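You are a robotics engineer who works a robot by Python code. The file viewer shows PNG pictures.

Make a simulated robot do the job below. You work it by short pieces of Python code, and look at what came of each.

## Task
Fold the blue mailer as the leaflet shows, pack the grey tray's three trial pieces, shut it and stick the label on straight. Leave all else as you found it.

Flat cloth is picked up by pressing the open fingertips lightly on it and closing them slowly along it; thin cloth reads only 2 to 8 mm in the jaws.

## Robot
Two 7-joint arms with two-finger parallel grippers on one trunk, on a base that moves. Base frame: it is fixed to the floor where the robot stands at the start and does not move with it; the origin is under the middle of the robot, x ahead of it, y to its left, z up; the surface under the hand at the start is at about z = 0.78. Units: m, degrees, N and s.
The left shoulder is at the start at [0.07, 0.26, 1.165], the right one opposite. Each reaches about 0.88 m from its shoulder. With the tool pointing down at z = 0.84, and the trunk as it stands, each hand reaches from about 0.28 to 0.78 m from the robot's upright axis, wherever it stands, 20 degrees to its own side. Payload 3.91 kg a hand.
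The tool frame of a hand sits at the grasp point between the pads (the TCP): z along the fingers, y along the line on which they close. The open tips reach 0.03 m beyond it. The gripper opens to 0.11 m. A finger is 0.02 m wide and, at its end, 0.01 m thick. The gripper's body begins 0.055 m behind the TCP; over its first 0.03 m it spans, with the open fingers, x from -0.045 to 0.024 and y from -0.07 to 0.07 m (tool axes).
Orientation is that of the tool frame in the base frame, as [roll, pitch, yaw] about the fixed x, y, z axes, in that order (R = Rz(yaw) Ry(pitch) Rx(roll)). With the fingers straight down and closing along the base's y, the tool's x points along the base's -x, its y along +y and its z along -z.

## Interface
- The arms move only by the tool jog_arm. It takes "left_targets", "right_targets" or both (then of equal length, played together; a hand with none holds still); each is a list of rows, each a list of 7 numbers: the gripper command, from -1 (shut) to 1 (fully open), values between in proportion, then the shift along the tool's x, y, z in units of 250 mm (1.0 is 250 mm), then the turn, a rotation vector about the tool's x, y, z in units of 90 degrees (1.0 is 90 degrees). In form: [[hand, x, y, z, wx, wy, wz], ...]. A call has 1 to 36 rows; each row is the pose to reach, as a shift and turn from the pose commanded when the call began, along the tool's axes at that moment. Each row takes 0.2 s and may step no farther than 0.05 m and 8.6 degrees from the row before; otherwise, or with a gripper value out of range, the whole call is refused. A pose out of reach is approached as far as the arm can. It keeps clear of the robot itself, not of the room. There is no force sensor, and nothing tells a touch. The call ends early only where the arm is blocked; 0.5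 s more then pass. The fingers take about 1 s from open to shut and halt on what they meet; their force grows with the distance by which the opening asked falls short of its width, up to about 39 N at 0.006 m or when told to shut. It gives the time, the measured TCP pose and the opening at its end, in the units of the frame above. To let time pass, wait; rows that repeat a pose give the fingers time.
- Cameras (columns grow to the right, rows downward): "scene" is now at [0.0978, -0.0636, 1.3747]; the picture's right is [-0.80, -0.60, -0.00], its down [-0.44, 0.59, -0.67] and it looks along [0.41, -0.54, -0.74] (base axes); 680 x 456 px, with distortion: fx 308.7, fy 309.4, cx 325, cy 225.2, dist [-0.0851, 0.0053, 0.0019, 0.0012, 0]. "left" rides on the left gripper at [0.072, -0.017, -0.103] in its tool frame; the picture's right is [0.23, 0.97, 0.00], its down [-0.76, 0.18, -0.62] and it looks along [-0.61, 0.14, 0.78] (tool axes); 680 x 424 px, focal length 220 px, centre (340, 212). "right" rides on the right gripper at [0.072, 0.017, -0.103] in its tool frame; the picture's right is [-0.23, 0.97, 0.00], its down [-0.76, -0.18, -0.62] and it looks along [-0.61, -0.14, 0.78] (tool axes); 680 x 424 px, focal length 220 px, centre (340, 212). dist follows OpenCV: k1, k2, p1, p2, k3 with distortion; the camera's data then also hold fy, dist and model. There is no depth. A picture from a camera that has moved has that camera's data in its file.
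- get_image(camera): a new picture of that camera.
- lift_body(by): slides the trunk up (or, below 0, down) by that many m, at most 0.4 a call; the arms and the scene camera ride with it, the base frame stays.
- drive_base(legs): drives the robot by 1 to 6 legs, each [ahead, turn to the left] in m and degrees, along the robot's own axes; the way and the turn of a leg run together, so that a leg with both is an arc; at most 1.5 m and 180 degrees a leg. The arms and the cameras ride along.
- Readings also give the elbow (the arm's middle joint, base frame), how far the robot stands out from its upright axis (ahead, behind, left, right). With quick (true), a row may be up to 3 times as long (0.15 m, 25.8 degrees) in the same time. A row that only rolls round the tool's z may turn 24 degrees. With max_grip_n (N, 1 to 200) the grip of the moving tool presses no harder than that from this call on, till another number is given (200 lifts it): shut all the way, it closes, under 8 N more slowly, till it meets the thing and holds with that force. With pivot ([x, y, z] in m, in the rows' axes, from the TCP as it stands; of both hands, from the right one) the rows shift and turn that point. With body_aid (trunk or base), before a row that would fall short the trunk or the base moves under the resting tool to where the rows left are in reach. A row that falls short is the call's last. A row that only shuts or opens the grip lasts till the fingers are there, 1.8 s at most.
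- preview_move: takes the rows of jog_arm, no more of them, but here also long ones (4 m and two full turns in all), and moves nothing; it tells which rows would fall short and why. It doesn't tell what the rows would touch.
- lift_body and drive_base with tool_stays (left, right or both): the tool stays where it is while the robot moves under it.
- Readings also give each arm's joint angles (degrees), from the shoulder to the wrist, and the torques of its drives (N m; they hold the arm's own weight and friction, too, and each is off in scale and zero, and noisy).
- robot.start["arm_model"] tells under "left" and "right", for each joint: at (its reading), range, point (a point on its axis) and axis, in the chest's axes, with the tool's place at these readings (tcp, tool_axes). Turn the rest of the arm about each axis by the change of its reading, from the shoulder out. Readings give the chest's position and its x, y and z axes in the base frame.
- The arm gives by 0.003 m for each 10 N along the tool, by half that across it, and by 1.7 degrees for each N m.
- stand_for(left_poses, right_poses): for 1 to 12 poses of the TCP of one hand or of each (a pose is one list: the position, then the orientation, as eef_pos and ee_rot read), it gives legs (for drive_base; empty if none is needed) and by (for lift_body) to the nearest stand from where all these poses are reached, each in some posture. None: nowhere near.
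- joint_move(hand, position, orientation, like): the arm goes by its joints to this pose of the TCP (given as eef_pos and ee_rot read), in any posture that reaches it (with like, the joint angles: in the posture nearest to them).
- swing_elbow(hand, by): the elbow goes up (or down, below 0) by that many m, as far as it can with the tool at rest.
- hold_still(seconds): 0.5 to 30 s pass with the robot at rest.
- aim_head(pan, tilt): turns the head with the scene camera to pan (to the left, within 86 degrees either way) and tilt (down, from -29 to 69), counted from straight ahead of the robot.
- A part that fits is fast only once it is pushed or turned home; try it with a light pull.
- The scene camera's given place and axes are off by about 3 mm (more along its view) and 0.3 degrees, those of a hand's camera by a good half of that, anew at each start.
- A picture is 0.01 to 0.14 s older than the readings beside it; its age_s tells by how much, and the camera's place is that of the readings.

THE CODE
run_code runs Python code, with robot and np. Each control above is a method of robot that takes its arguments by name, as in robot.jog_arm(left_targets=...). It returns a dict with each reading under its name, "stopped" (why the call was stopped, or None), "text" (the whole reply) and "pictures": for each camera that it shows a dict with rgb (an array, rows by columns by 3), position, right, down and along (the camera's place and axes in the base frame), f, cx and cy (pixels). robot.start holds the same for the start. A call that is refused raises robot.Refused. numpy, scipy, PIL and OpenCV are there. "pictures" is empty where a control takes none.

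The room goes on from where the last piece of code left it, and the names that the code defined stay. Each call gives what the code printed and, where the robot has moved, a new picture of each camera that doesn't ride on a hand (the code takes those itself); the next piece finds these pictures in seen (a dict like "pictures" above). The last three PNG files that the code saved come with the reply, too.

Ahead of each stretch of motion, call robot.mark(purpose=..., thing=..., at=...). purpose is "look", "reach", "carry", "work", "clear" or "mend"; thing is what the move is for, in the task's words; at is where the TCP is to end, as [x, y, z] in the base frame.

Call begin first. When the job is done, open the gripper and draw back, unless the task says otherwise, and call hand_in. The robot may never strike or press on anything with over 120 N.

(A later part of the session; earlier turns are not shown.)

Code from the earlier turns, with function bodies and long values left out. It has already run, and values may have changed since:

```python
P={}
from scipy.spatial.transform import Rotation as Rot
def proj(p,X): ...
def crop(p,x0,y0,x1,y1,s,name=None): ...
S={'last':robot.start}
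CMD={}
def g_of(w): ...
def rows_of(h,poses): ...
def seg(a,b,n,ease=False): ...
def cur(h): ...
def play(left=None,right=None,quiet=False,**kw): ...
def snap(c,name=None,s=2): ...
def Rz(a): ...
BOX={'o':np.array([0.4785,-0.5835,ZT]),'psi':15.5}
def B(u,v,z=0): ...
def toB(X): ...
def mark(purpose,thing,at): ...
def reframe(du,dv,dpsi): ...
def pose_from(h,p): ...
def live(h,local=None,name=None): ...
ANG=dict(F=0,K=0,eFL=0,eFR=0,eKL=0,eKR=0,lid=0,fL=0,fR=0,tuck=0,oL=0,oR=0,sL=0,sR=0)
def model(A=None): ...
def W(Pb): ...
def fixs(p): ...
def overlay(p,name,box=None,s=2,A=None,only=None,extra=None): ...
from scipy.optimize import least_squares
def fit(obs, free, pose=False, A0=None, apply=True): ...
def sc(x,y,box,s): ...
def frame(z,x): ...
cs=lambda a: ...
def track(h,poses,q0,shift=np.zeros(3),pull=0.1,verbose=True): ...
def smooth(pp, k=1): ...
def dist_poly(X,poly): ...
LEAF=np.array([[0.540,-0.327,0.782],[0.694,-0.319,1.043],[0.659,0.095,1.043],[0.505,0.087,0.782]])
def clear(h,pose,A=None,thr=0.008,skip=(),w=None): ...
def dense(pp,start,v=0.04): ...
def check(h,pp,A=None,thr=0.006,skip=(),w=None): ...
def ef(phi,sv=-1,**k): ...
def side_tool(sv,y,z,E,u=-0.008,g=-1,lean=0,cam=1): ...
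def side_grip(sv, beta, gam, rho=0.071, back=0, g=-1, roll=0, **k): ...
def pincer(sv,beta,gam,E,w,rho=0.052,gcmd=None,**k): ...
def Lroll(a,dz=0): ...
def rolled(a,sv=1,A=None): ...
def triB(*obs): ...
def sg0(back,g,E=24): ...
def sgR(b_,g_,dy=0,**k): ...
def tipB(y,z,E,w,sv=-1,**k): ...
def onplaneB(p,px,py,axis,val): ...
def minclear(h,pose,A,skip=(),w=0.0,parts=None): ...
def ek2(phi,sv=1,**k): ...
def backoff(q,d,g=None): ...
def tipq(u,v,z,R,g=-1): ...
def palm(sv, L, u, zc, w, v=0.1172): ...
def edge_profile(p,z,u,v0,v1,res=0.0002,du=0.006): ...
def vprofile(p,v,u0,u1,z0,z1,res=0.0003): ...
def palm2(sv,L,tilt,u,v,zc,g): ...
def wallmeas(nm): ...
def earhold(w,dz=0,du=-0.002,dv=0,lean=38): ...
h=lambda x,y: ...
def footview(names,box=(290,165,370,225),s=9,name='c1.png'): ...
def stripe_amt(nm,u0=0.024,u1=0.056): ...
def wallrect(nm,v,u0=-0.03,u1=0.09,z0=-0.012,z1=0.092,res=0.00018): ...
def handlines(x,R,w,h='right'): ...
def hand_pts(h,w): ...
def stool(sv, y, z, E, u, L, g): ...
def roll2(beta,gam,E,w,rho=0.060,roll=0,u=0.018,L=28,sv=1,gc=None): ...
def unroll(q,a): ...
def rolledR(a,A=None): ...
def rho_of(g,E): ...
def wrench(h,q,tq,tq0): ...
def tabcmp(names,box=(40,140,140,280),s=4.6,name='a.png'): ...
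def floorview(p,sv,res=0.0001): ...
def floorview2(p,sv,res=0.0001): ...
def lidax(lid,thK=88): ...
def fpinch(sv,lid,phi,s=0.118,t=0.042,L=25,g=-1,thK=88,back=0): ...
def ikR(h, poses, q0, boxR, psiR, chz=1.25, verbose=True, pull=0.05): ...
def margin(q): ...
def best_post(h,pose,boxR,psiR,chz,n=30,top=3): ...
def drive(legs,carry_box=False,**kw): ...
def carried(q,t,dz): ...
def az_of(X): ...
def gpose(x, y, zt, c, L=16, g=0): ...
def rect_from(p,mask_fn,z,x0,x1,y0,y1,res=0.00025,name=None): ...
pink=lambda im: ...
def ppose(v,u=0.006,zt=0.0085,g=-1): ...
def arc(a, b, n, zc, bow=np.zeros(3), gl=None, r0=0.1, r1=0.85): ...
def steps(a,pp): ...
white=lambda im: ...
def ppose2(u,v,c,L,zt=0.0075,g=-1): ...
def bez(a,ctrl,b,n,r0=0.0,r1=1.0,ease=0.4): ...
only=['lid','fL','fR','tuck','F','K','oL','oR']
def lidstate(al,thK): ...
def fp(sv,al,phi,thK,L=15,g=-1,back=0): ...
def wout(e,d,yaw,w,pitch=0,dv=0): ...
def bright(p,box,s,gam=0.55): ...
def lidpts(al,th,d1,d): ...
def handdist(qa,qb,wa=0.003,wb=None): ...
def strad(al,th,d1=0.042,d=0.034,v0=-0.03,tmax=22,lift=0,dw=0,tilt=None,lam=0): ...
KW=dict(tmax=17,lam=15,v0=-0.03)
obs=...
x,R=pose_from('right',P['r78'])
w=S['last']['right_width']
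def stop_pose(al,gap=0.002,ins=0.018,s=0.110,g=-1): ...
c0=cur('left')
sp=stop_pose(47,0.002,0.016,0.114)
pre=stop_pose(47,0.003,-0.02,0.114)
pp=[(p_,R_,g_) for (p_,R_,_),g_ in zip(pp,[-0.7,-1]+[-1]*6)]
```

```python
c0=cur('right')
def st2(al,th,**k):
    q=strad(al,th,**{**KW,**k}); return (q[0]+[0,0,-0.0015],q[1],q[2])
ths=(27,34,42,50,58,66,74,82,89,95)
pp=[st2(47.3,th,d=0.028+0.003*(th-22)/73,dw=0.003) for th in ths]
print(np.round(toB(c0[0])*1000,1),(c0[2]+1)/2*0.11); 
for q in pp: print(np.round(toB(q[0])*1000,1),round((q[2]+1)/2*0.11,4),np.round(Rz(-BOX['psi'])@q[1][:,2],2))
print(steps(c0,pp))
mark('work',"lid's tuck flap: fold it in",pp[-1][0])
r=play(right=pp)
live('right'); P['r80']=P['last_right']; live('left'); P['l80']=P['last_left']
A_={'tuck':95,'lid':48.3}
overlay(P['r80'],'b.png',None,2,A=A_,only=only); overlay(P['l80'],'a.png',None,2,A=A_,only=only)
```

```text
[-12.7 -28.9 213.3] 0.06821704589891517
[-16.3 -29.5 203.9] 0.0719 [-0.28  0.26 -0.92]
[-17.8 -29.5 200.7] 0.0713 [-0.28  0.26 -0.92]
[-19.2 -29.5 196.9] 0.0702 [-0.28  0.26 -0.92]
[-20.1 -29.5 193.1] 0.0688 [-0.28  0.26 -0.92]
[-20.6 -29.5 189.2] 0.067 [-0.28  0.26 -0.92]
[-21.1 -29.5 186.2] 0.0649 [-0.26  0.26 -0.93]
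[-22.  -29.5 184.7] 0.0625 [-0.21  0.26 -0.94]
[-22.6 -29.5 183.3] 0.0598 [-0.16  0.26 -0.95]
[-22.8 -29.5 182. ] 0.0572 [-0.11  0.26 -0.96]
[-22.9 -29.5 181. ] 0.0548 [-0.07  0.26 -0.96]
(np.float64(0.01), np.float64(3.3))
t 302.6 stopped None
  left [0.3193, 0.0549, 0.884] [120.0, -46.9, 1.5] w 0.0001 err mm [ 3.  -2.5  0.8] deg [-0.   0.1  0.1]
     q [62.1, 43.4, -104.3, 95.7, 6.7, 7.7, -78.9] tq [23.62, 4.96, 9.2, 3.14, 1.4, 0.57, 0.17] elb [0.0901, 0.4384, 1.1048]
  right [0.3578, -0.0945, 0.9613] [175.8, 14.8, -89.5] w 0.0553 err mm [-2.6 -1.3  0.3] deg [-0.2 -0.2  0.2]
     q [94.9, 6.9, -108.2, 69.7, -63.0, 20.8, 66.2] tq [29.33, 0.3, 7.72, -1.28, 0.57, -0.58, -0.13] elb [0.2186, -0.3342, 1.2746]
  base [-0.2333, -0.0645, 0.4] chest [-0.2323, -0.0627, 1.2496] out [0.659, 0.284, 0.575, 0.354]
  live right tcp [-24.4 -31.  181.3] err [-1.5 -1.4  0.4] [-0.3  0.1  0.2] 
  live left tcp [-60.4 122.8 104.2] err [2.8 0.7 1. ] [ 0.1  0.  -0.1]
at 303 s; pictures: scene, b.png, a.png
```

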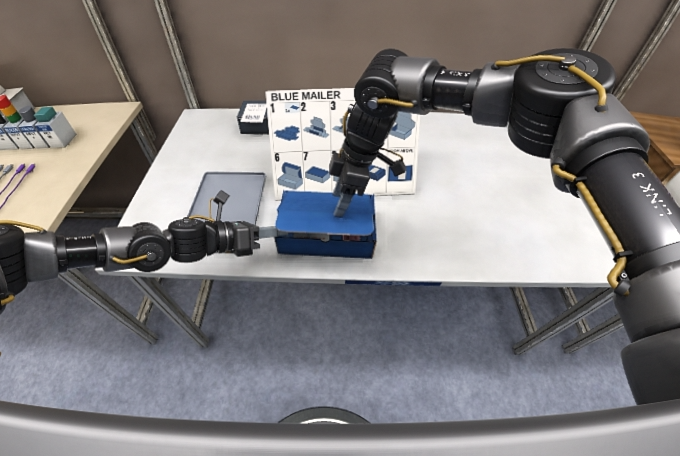

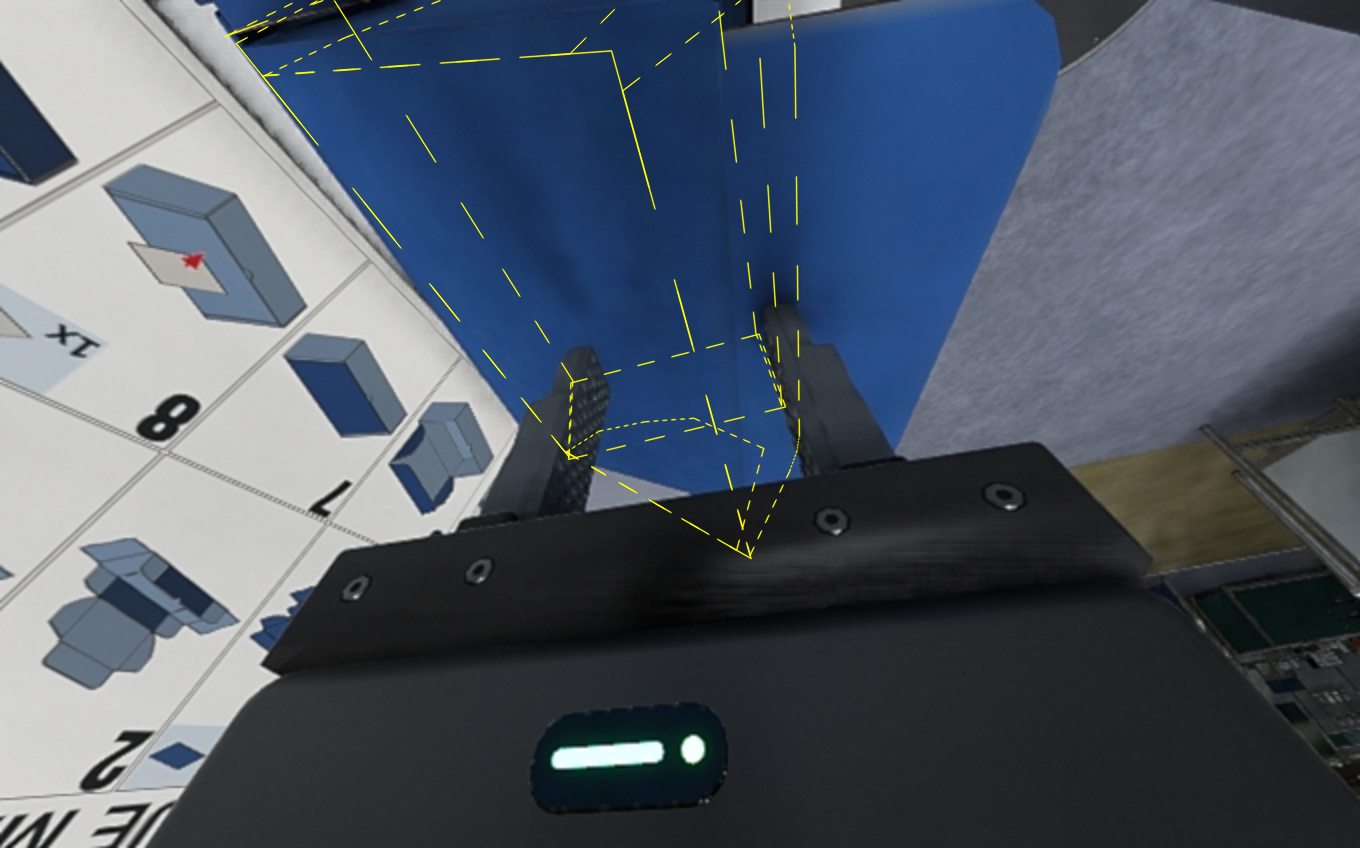

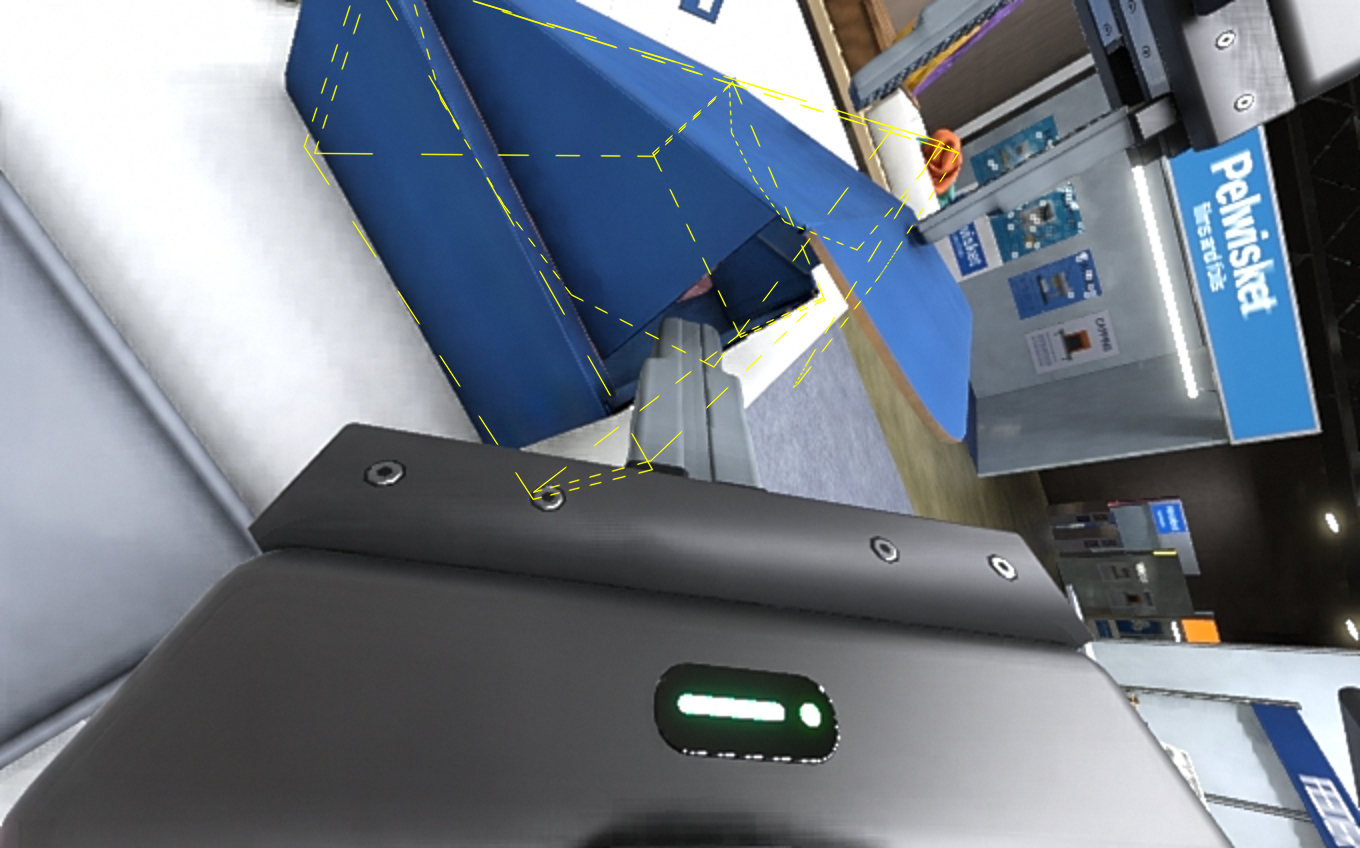

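```python
P['s80']=snap('scene')
crop(P['s80'],260,170,400,270,10,'a.png')
ANG.update(lid=62,tuck=25)
obs=[(P['l80'],'tuck',0,*h(812,236)),(P['l80'],'fL',5,*h(778,214)),(P['l80'],'oL',0,*h(289,86)),(P['l80'],'oL',2,*h(610,411)),(P['l80'],'oR',2,*h(818,290)),(P['l80'],'tuck',3,*h(952,440)),(P['r80'],'tuck',4,*h(1060,70)),(P['r80'],'tuck',7,*h(724,33))]
fit(obs,['lid','tuck'],pose=True)
overlay(P['l80'],'b.png',None,2,only=only); overlay(P['s80'],'a.png',(260,170,400,270),10,only=only); overlay(P['r80'],'c.png',None,2,only=only)
print(BOX,ANG)
```

```text
{'lid': np.float64(62.2), 'tuck': np.float64(20.0), 'du': np.float64(10.0), 'dv': np.float64(-2.2), 'dpsi': np.float64(-4.8)} res [-3.5 -2.7 -4.8 -2.8  4.2  4.1  2.8  6.   2.3  5.4  0.9  4.8 -0.8  2.5
 -4.6 -3.1]
{'o': array([ 0.39257172, -0.06503336,  0.78      ]), 'psi': np.float64(-3.3273670001741786)} {'F': 90, 'K': 89, 'eFL': 85, 'eFR': 89, 'eKL': 87, 'eKR': 89, 'lid': np.float64(62.18545498658931), 'fL': np.float64(89.28081985474321), 'fR': 88, 'tuck': np.float64(19.997739149667833), 'oL': 90, 'oR': 90, 'sL': 180, 'sR': 180}
at 303 s; pictures: b.png, a.png, c.png
```

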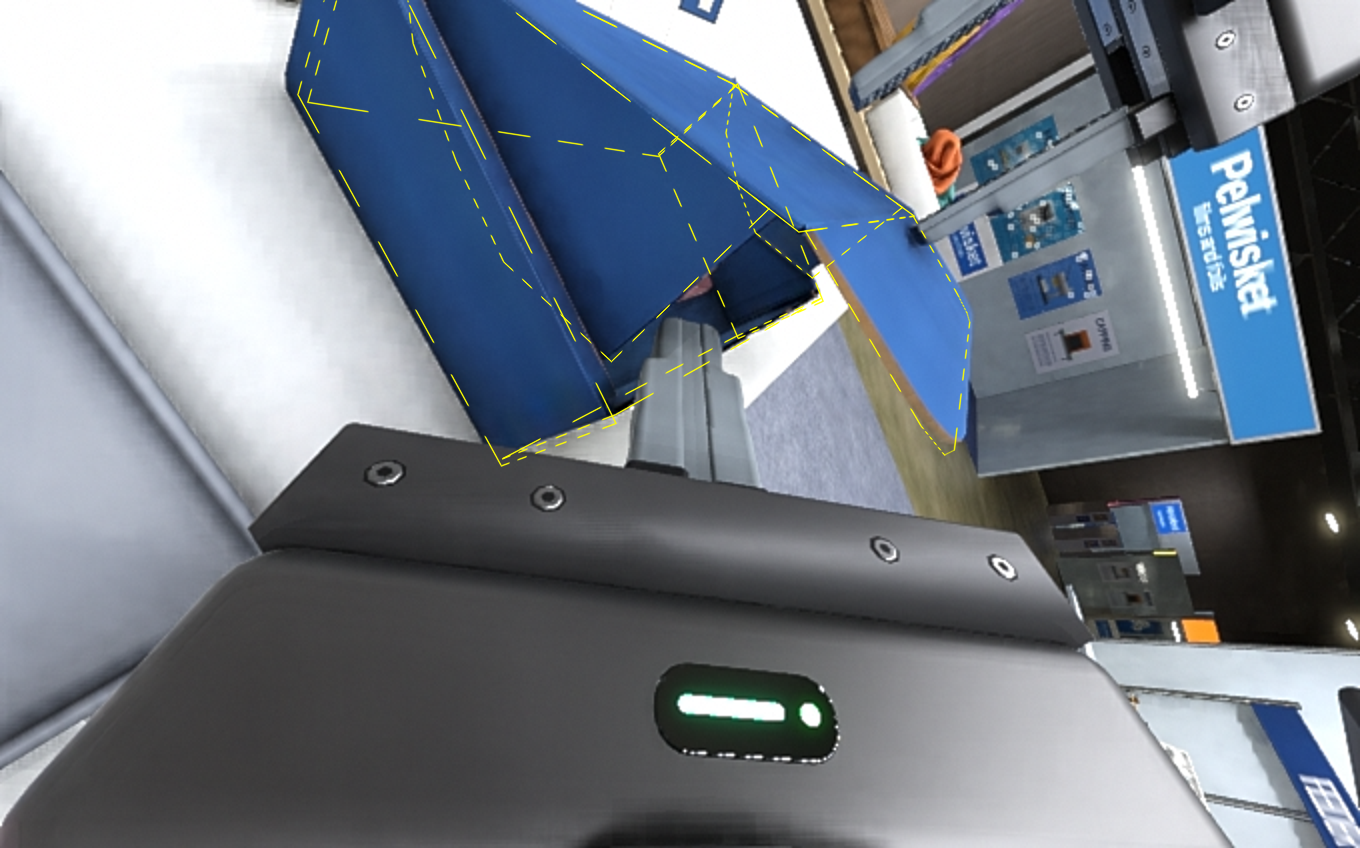

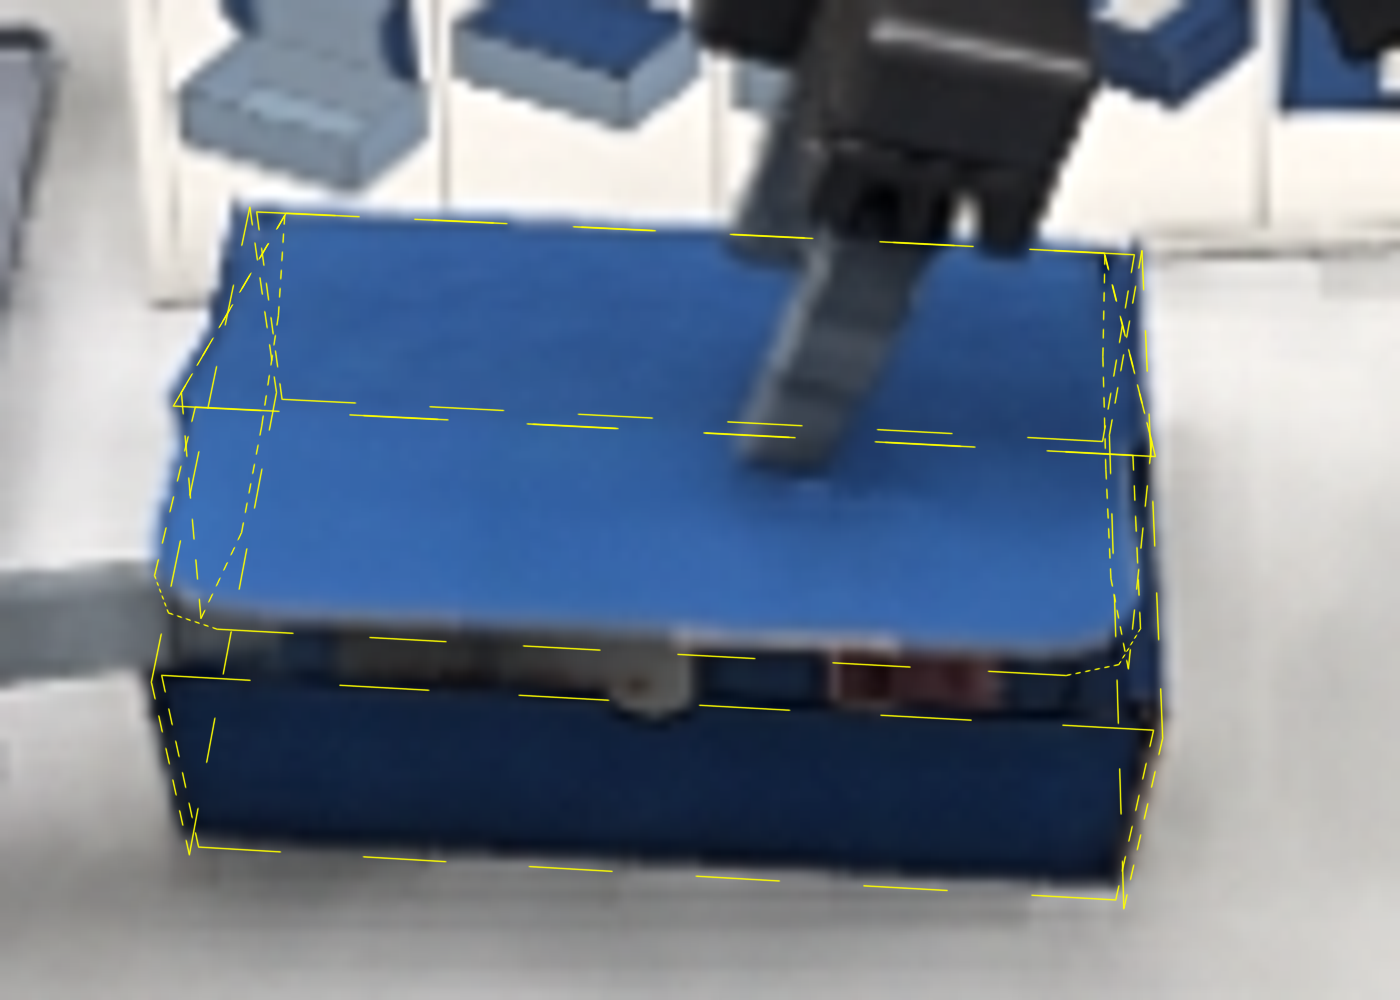

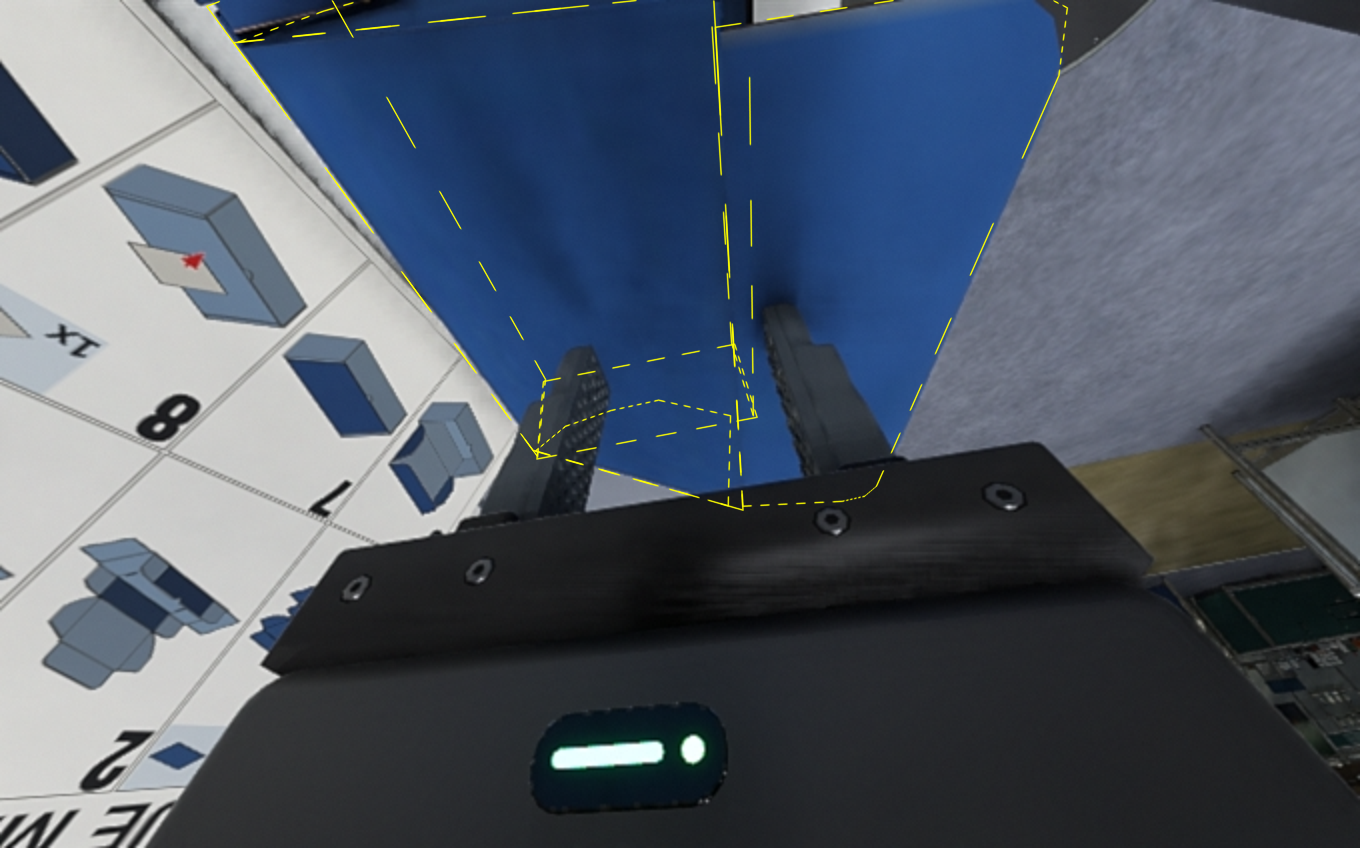

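```python
Uax=Rz(BOX['psi'])@np.array([1.,0,0]); Vax=Rz(BOX['psi'])@np.array([0,1.,0])
def tpinch(al,th,g=-1,d=0.048,vt=0.089,du=0,dz=0,yaw=0):
    _,_,C,E=lidpts(al,th,0,0); D=(E-C)/0.07; Q=C+d*D; D3=np.array([D[0],0,D[1]])
    c,s=cs(yaw); z=np.array([0,-c,0])-s*D3
    return B(Q[0]+du,vt,Q[1]+dz)-0.03*Rz(BOX['psi'])@z,frame(z,-D3),g
al1,th1=61.2,20.5
c0=cur('left'); b1=backoff(c0,0.04)
tp=tpinch(al1,th1,g_of(0.036)); pre=backoff(tp,0.035)
pp=smooth(seg(c0,b1,2)+seg(b1,pre,7),1)+seg(pre,tp,2)
print(steps(c0,pp)); check('left',pp,None,thr=0.012)
foldT=[tpinch(al1+(53-al1)*min(1,t*1.6),th1+(96-th1)*t,du=-0.008*t) for t in np.linspace(0,1,11)[1:]]
print(steps(tp,foldT)); print(robot.preview_move(left_targets=rows_of('left',pp+foldT))['text'])
o=track('left',pp+foldT,S['last']['left_joint angles'],verbose=False); print([np.round(x[0]).astype(int).tolist() for x in (o[5],o[10],o[15],o[-1])])
print(clear('left',tpinch(53,96),{'lid':54,'tuck':96},thr=0.015,w=0.003))
print('tray dist',[round(float((np.vstack(list(hand_pts('left',0.03).values()))@q[1].T+q[0])[:,2].min()),3) for q in (tp,foldT[4],foldT[-1])])
```

```text
(np.float64(0.02), np.float64(9.0))
  row 0 ['f-/F 11', 'f-/oL 12', 'f-/iL 12']
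(np.float64(0.006), np.float64(7.6))
every row is in reach
[[50, 46, -73, 87, -25, 37, -61], [48, 37, -66, 77, -34, 51, -46], [50, 36, -72, 74, -28, 54, -75], [54, 34, -84, 66, -15, 60, -104]]
['f+/tuck 2', 'f-/fL 3', 'f-/tuck 1']
tray dist [0.874, 0.86, 0.849]
at 303 s; pictures: scene
```

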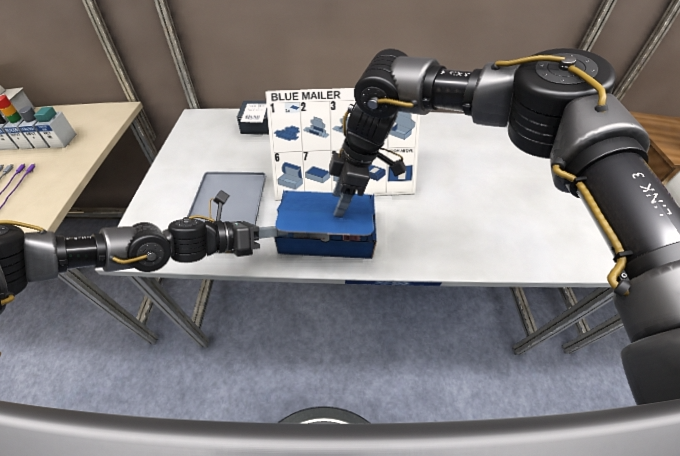

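```python
pp=smooth(seg(c0,b1,2)+seg(b1,pre,8),1)+seg(pre,tp,2); print(steps(c0,pp))
mark('mend',"lid's tuck flap: it slid under one finger, pinch its left edge",tp[0])
r=play(left=pp)
live('left'); P['l81']=P['last_left']
overlay(P['l81'],'a.png',None,2,only=only)
```

```text
(np.float64(0.02), np.float64(7.9))
t 305.3 stopped None
  left [0.2986, 0.058, 0.9365] [90.1, 8.3, -3.5] w 0.036 err mm [ 0.1 -1.6 -0.2] deg [ 0.1 -0.  -0.2]
     q [57.2, 39.8, -90.2, 79.1, -3.3, 54.0, -27.3] tq [24.1, 5.85, 9.49, 2.58, 1.1, 0.79, 0.1] elb [0.0949, 0.4173, 1.0845]
  right [0.3583, -0.0947, 0.9612] [175.8, 14.9, -89.5] w 0.0547 err mm [-2.1 -1.5  0.2] deg [-0.1 -0.2  0.2]
     q [94.9, 6.8, -108.3, 69.6, -62.9, 20.8, 66.2] tq [29.07, 0.17, 7.42, -1.24, 0.52, -0.25, -0.21] elb [0.2199, -0.3363, 1.2746]
  base [-0.2332, -0.0645, 0.4] chest [-0.2328, -0.0642, 1.2501] out [0.659, 0.284, 0.548, 0.354]
  live left tcp [-100.7  119.6  156.5] err [ 0.4  0.6 -0.2] [-0.1 -0.1 -0.2]
at 305 s; pictures: scene, a.png
```

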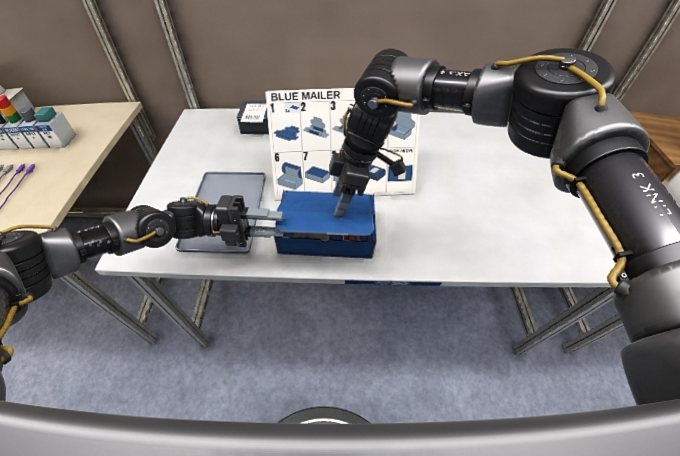

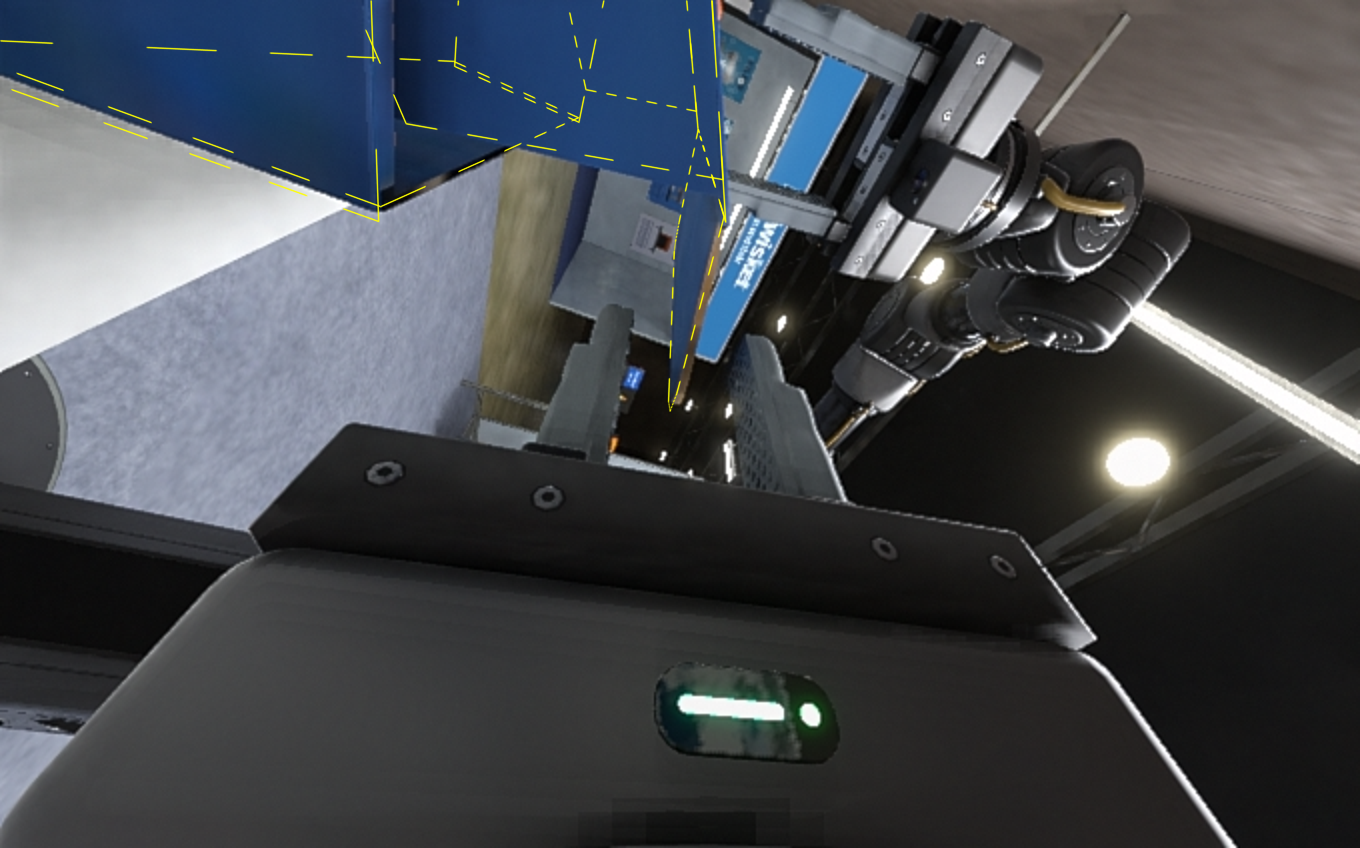

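```python
mark('work',"lid's tuck flap: fold it in",foldT[-1][0])
sL=(tp[0],tp[1],-1)
r=play(left=[sL],quiet=True); print(r['left_width'])
if 0.0005<r['left_width']<0.004:
    c0=cur('right'); hv=strad(53,96,lift=0.038,dw=0.012,**KW); hv=(hv[0]-0.008*Uax,hv[1],hv[2])
    u1=(c0[0]+[0,0,0.03],c0[1],c0[2])
    r=play(left=[sL]+foldT,right=seg(c0,u1,2)+seg(u1,hv,3))
    live('left'); P['l82']=P['last_left']; live('right'); P['r82']=P['last_right']
    reframe(-0.008,0,0); ANG.update(lid=54,tuck=96)
    overlay(P['l82'],'a.png',None,2,only=only); overlay(P['r82'],'b.png',None,2,only=only)
```

```text
0.0016
t 308.9 stopped None
  left [0.3255, 0.0582, 0.9056] [90.8, -58.2, -4.2] w 0.0016 err mm [ 0.6  0.1 -1. ] deg [ 0.5  0.8 -0.2]
     q [60.2, 33.3, -103.5, 65.8, 17.1, 60.1, -81.1] tq [27.32, 4.49, 10.59, 2.27, 1.67, 0.8, -0.1] elb [0.1198, 0.3826, 1.0769]
  right [0.349, -0.0931, 0.9889] [-174.9, 14.9, -91.9] w 0.0645 err mm [-0.4 -1.   0.1] deg [-0.1 -0.4  0.1]
     q [96.9, 11.7, -103.7, 84.8, -62.6, 6.3, 78.3] tq [28.59, -0.77, 9.08, -1.31, 0.65, -0.31, -0.1] elb [0.2138, -0.3681, 1.2891]
  base [-0.2332, -0.0645, 0.4] chest [-0.2323, -0.0638, 1.2501] out [0.647, 0.284, 0.519, 0.378]
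  live left tcp [-72.7 121.3 126.3] err [ 2.   2.3 -0.4] [ 0.4  0.8 -0.3] 
  live right tcp [-41.3 -33.  208.5] err [ 0.2 -3.4 -0.2] [-0.2 -0.2  0.1]
at 309 s; pictures: scene, a.png, b.png
```

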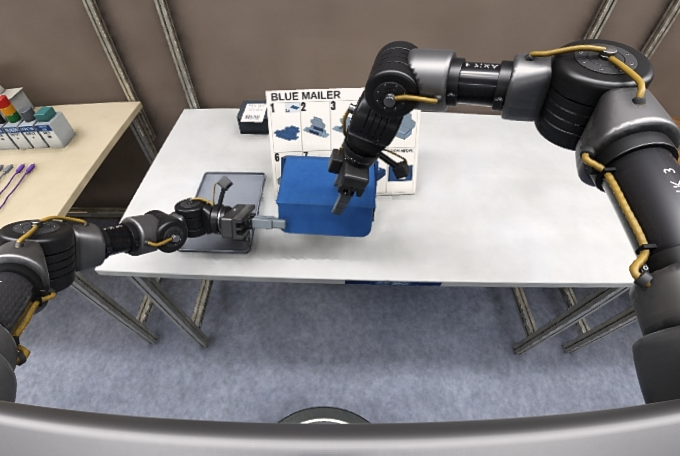

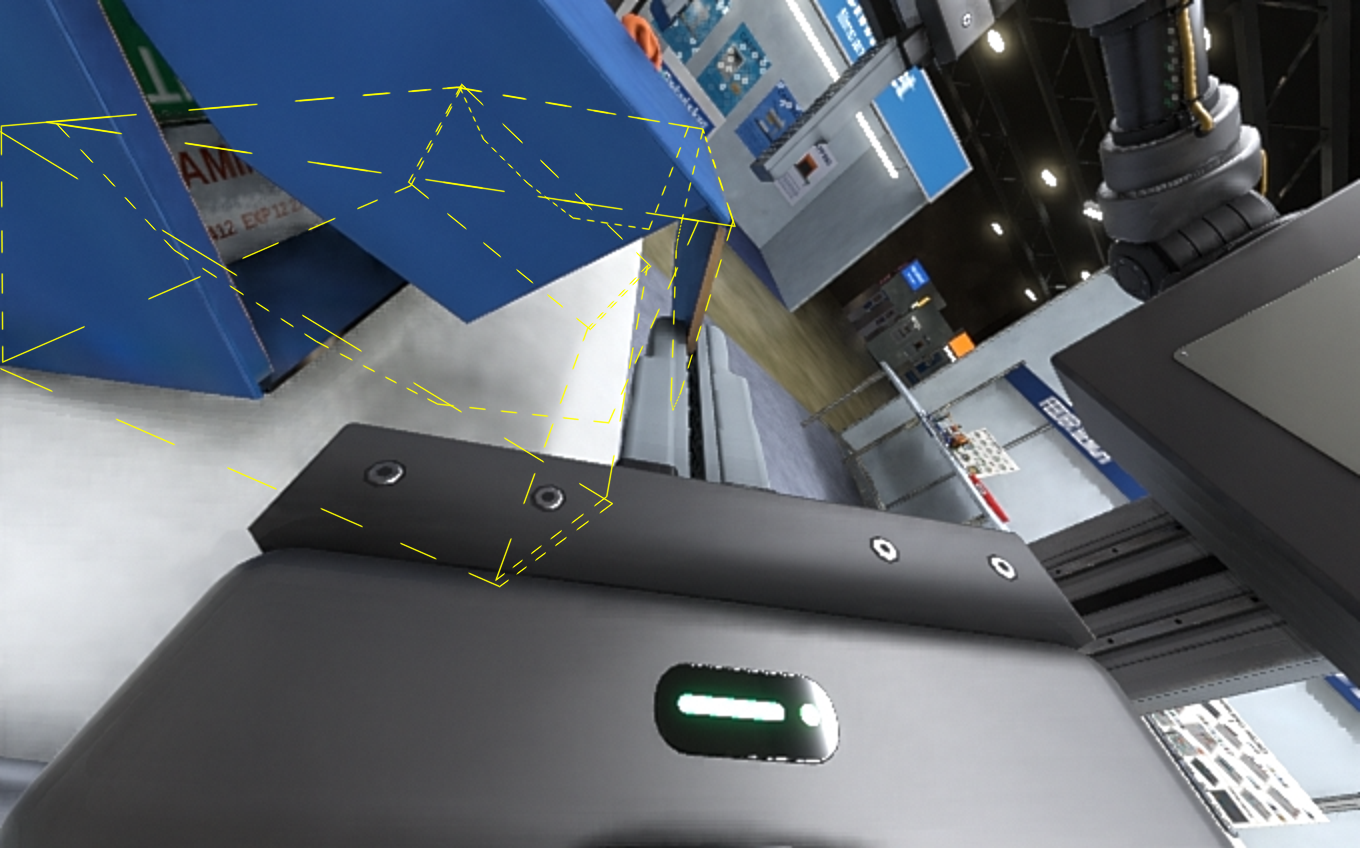

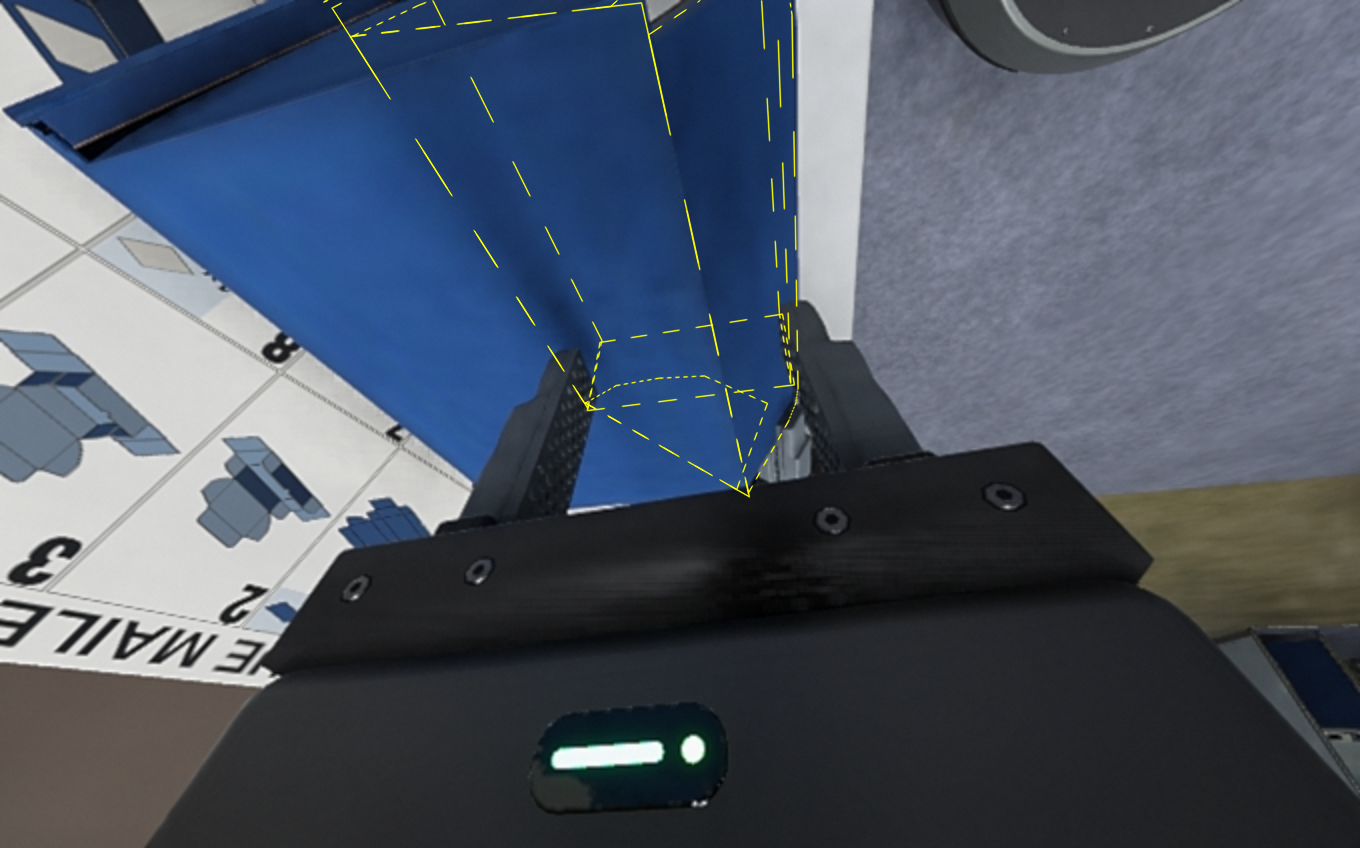

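```python
P['s82']=snap('scene')
def pitched(A,pitch,du,dz=0):
    M=model(A); Q=Rot.from_rotvec([0,-np.radians(pitch),0]).as_matrix(); c=np.array([-0.078,0,0])
    return {k:(v-c)@Q.T+c+[du,0,dz] for k,v in M.items()}
obs=[(P['l82'],'tuck',0,*h(724,226)),(P['l82'],'fL',5,*h(678,221)),(P['l82'],'fL',4,*h(468,323)),(P['l82'],'oL',2,*h(262,397)),(P['r82'],'lid',3,*h(90,160)),(P['r82'],'oR',1,*h(6,108)),(P['r82'],'tuck',7,*h(650,33))]
def res(x):
    M=pitched({'lid':x[0],'tuck':x[1]},x[2],x[3]/1000,x[4]/1000)
    return np.concatenate([proj(fixs(p),W(M[k][i]+[0,x[5]/1000,0]))-[u,v] for p,k,i,u,v in obs])
s_=least_squares(res,[50,55,35,50,0,0]); print(np.round(s_.x,1),np.round(res(s_.x),1))
x=s_.x; Mp={k+'_':v+[0,x[5]/1000,0] for k,v in pitched({'lid':x[0],'tuck':x[1]},x[2],x[3]/1000,x[4]/1000).items() if k in only+['base']}
overlay(P['l82'],'a.png',None,2,only=list(Mp),extra=Mp); overlay(P['s82'],'b.png',(250,80,440,270),6,only=list(Mp),extra=Mp)
Lb=(LEAF-BOX['o'])@Rz(BOX['psi']); X=np.vstack(list(Mp.values())); print('gap to leaflet',dist_poly(X,Lb).min())
for k in ('base_','lid_','F_'): print(k,np.round(Mp[k][:,[0,2]]*1000))
```

```text
[  37.3 1399.8   56.6  165.2   -3.8   -2.1] [-6.   3.6  5.6 -5.4  2.3  0.4 -0.1  1.  -4.8  1.9  7.7  7.5 -3.4 -9.2]
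gap to leaflet 0.01706931337896448
base_ [[171. 126.]
 [171. 126.]
 [ 87.  -2.]
 [ 87.  -2.]]
lid_ [[109. 169.]
 [-41. 161.]
 [-41. 161.]
 [109. 169.]]
F_ [[87. -2.]
 [24. 40.]
 [24. 40.]
 [87. -2.]]
at 309 s; pictures: a.png, b.png
```

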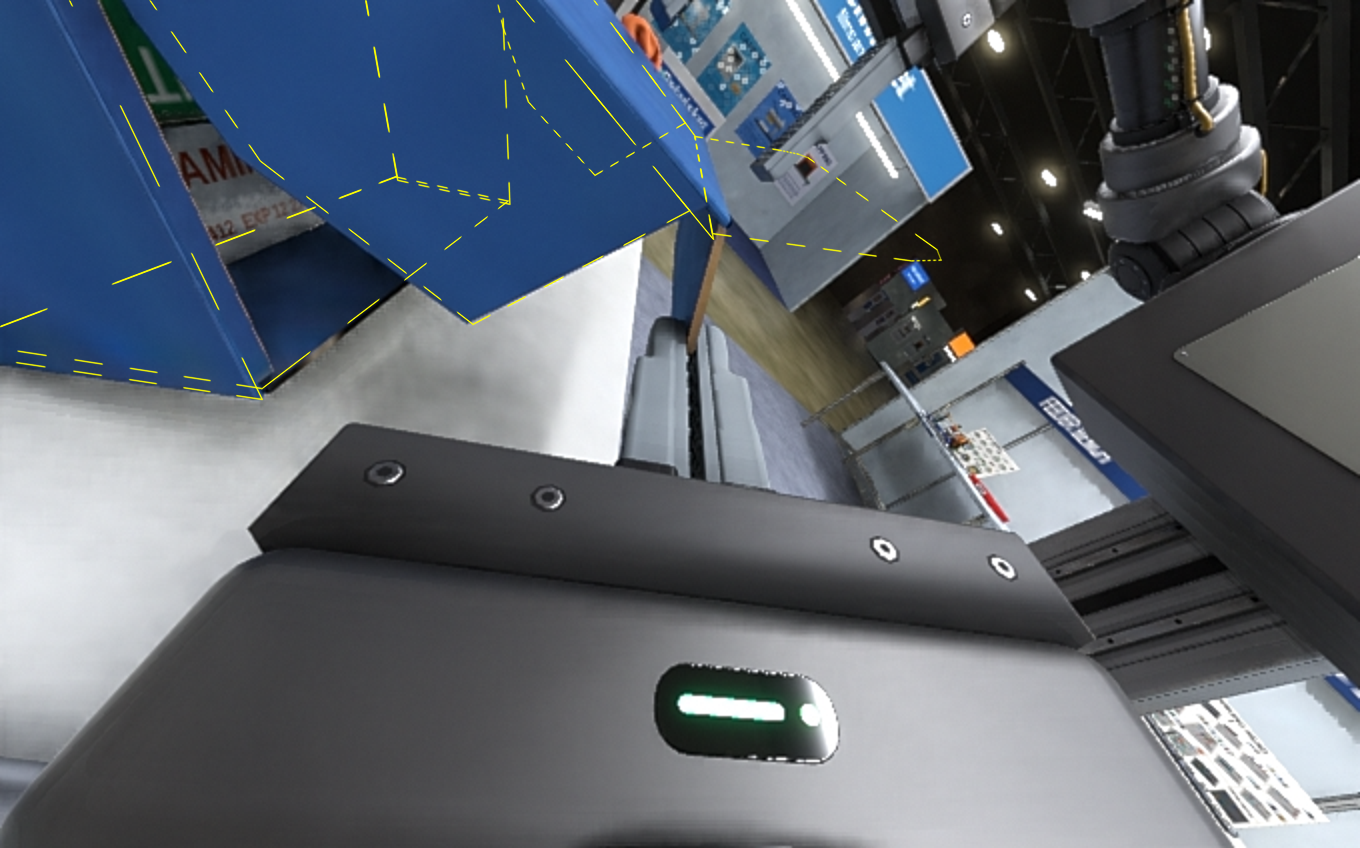

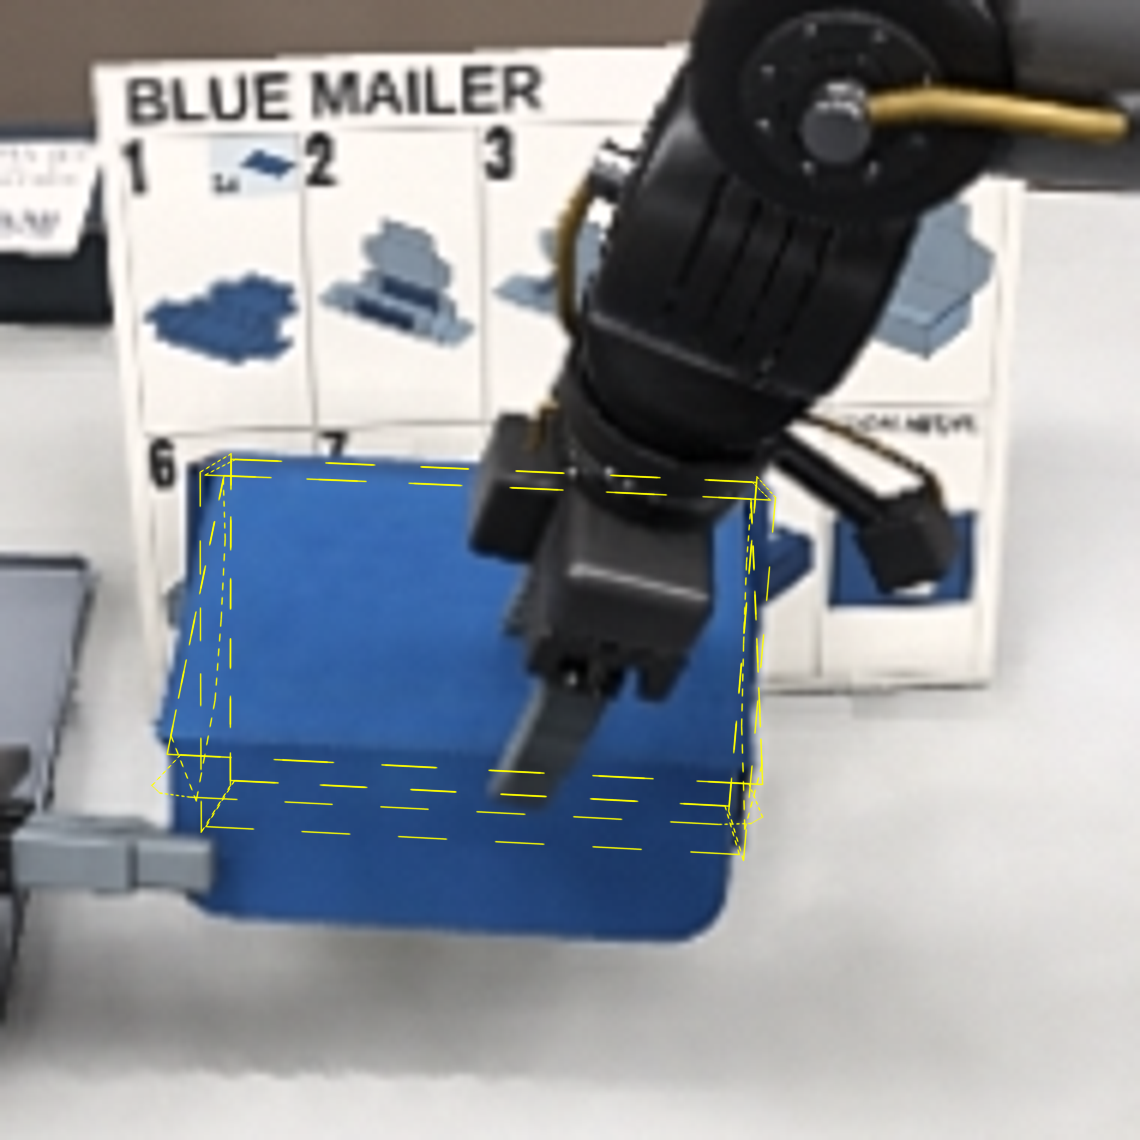

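```python
Uax=Rz(BOX['psi'])@np.array([1.,0,0]); Vax=Rz(BOX['psi'])@np.array([0,1.,0])
def tp2(C,beta,g=-1,d=0.048,vt=0.089):
    c,s=cs(beta); D3=np.array([-s,0,c]); z=np.array([0,-1.,0])
    return B(C[0]-d*s,vt+0.03,C[1]+d*c),frame(z,-D3),g
C0=lidpts(53,96,0,0)[2]; print(C0,np.round((tp2(C0,149)[0]-CMD['left'][0])*1000,2))
c0=cur('right')
mark('mend','blue mailer: tipped up by the stiff tuck crease, lift its edge clear',tp2(C0,160)[0])
r=play(left=[tp2(C0+[0,0.001*i],149+2.75*i) for i in range(1,5)],right=seg(c0,(c0[0]+[0,0,0.012],c0[1],c0[2]),3))
C1=C0+[0,0.004]
live('left',name='l83'); live('right',name='r83'); P['s83']=snap('scene'); crop(P['s83'],230,80,440,270,6,'a.png')
```

```text
[-0.04199533  0.16777225] [0. 0. 0.]
t 310.9 stopped None
  left [0.3332, 0.0591, 0.9075] [91.8, -69.4, -5.1] w 0.0016 err mm [0.  1.5 0.8] deg [ 0.7  0.6 -0.1]
     q [61.0, 32.1, -105.4, 63.6, 20.8, 60.7, -88.9] tq [27.95, 4.18, 10.17, 1.31, 1.8, 1.02, -0.12] elb [0.1217, 0.3796, 1.0771]
  right [0.349, -0.0943, 1.0006] [-174.9, 14.9, -91.9] w 0.0645 err mm [-0.4 -2.2 -0.2] deg [-0.1 -0.4  0.1]
     q [97.9, 11.8, -103.1, 85.2, -63.5, 7.0, 78.6] tq [28.78, -0.07, 8.88, -1.2, 0.55, -0.19, -0.12] elb [0.2147, -0.3674, 1.2976]
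  base [-0.2332, -0.0645, 0.4] chest [-0.2323, -0.0638, 1.2501] out [0.641, 0.284, 0.513, 0.379]
  live left tcp [-58.2 119.5 127.4] err [0.3 0.5 0.7] [ 0.6  0.7 -0.3] 
  live right tcp [-33.1 -31.4 220.3] err [ 0.4 -1.9 -0.4] [-0.2 -0.2  0.2]
at 311 s; pictures: scene, l83.png, r83.png, a.png
```

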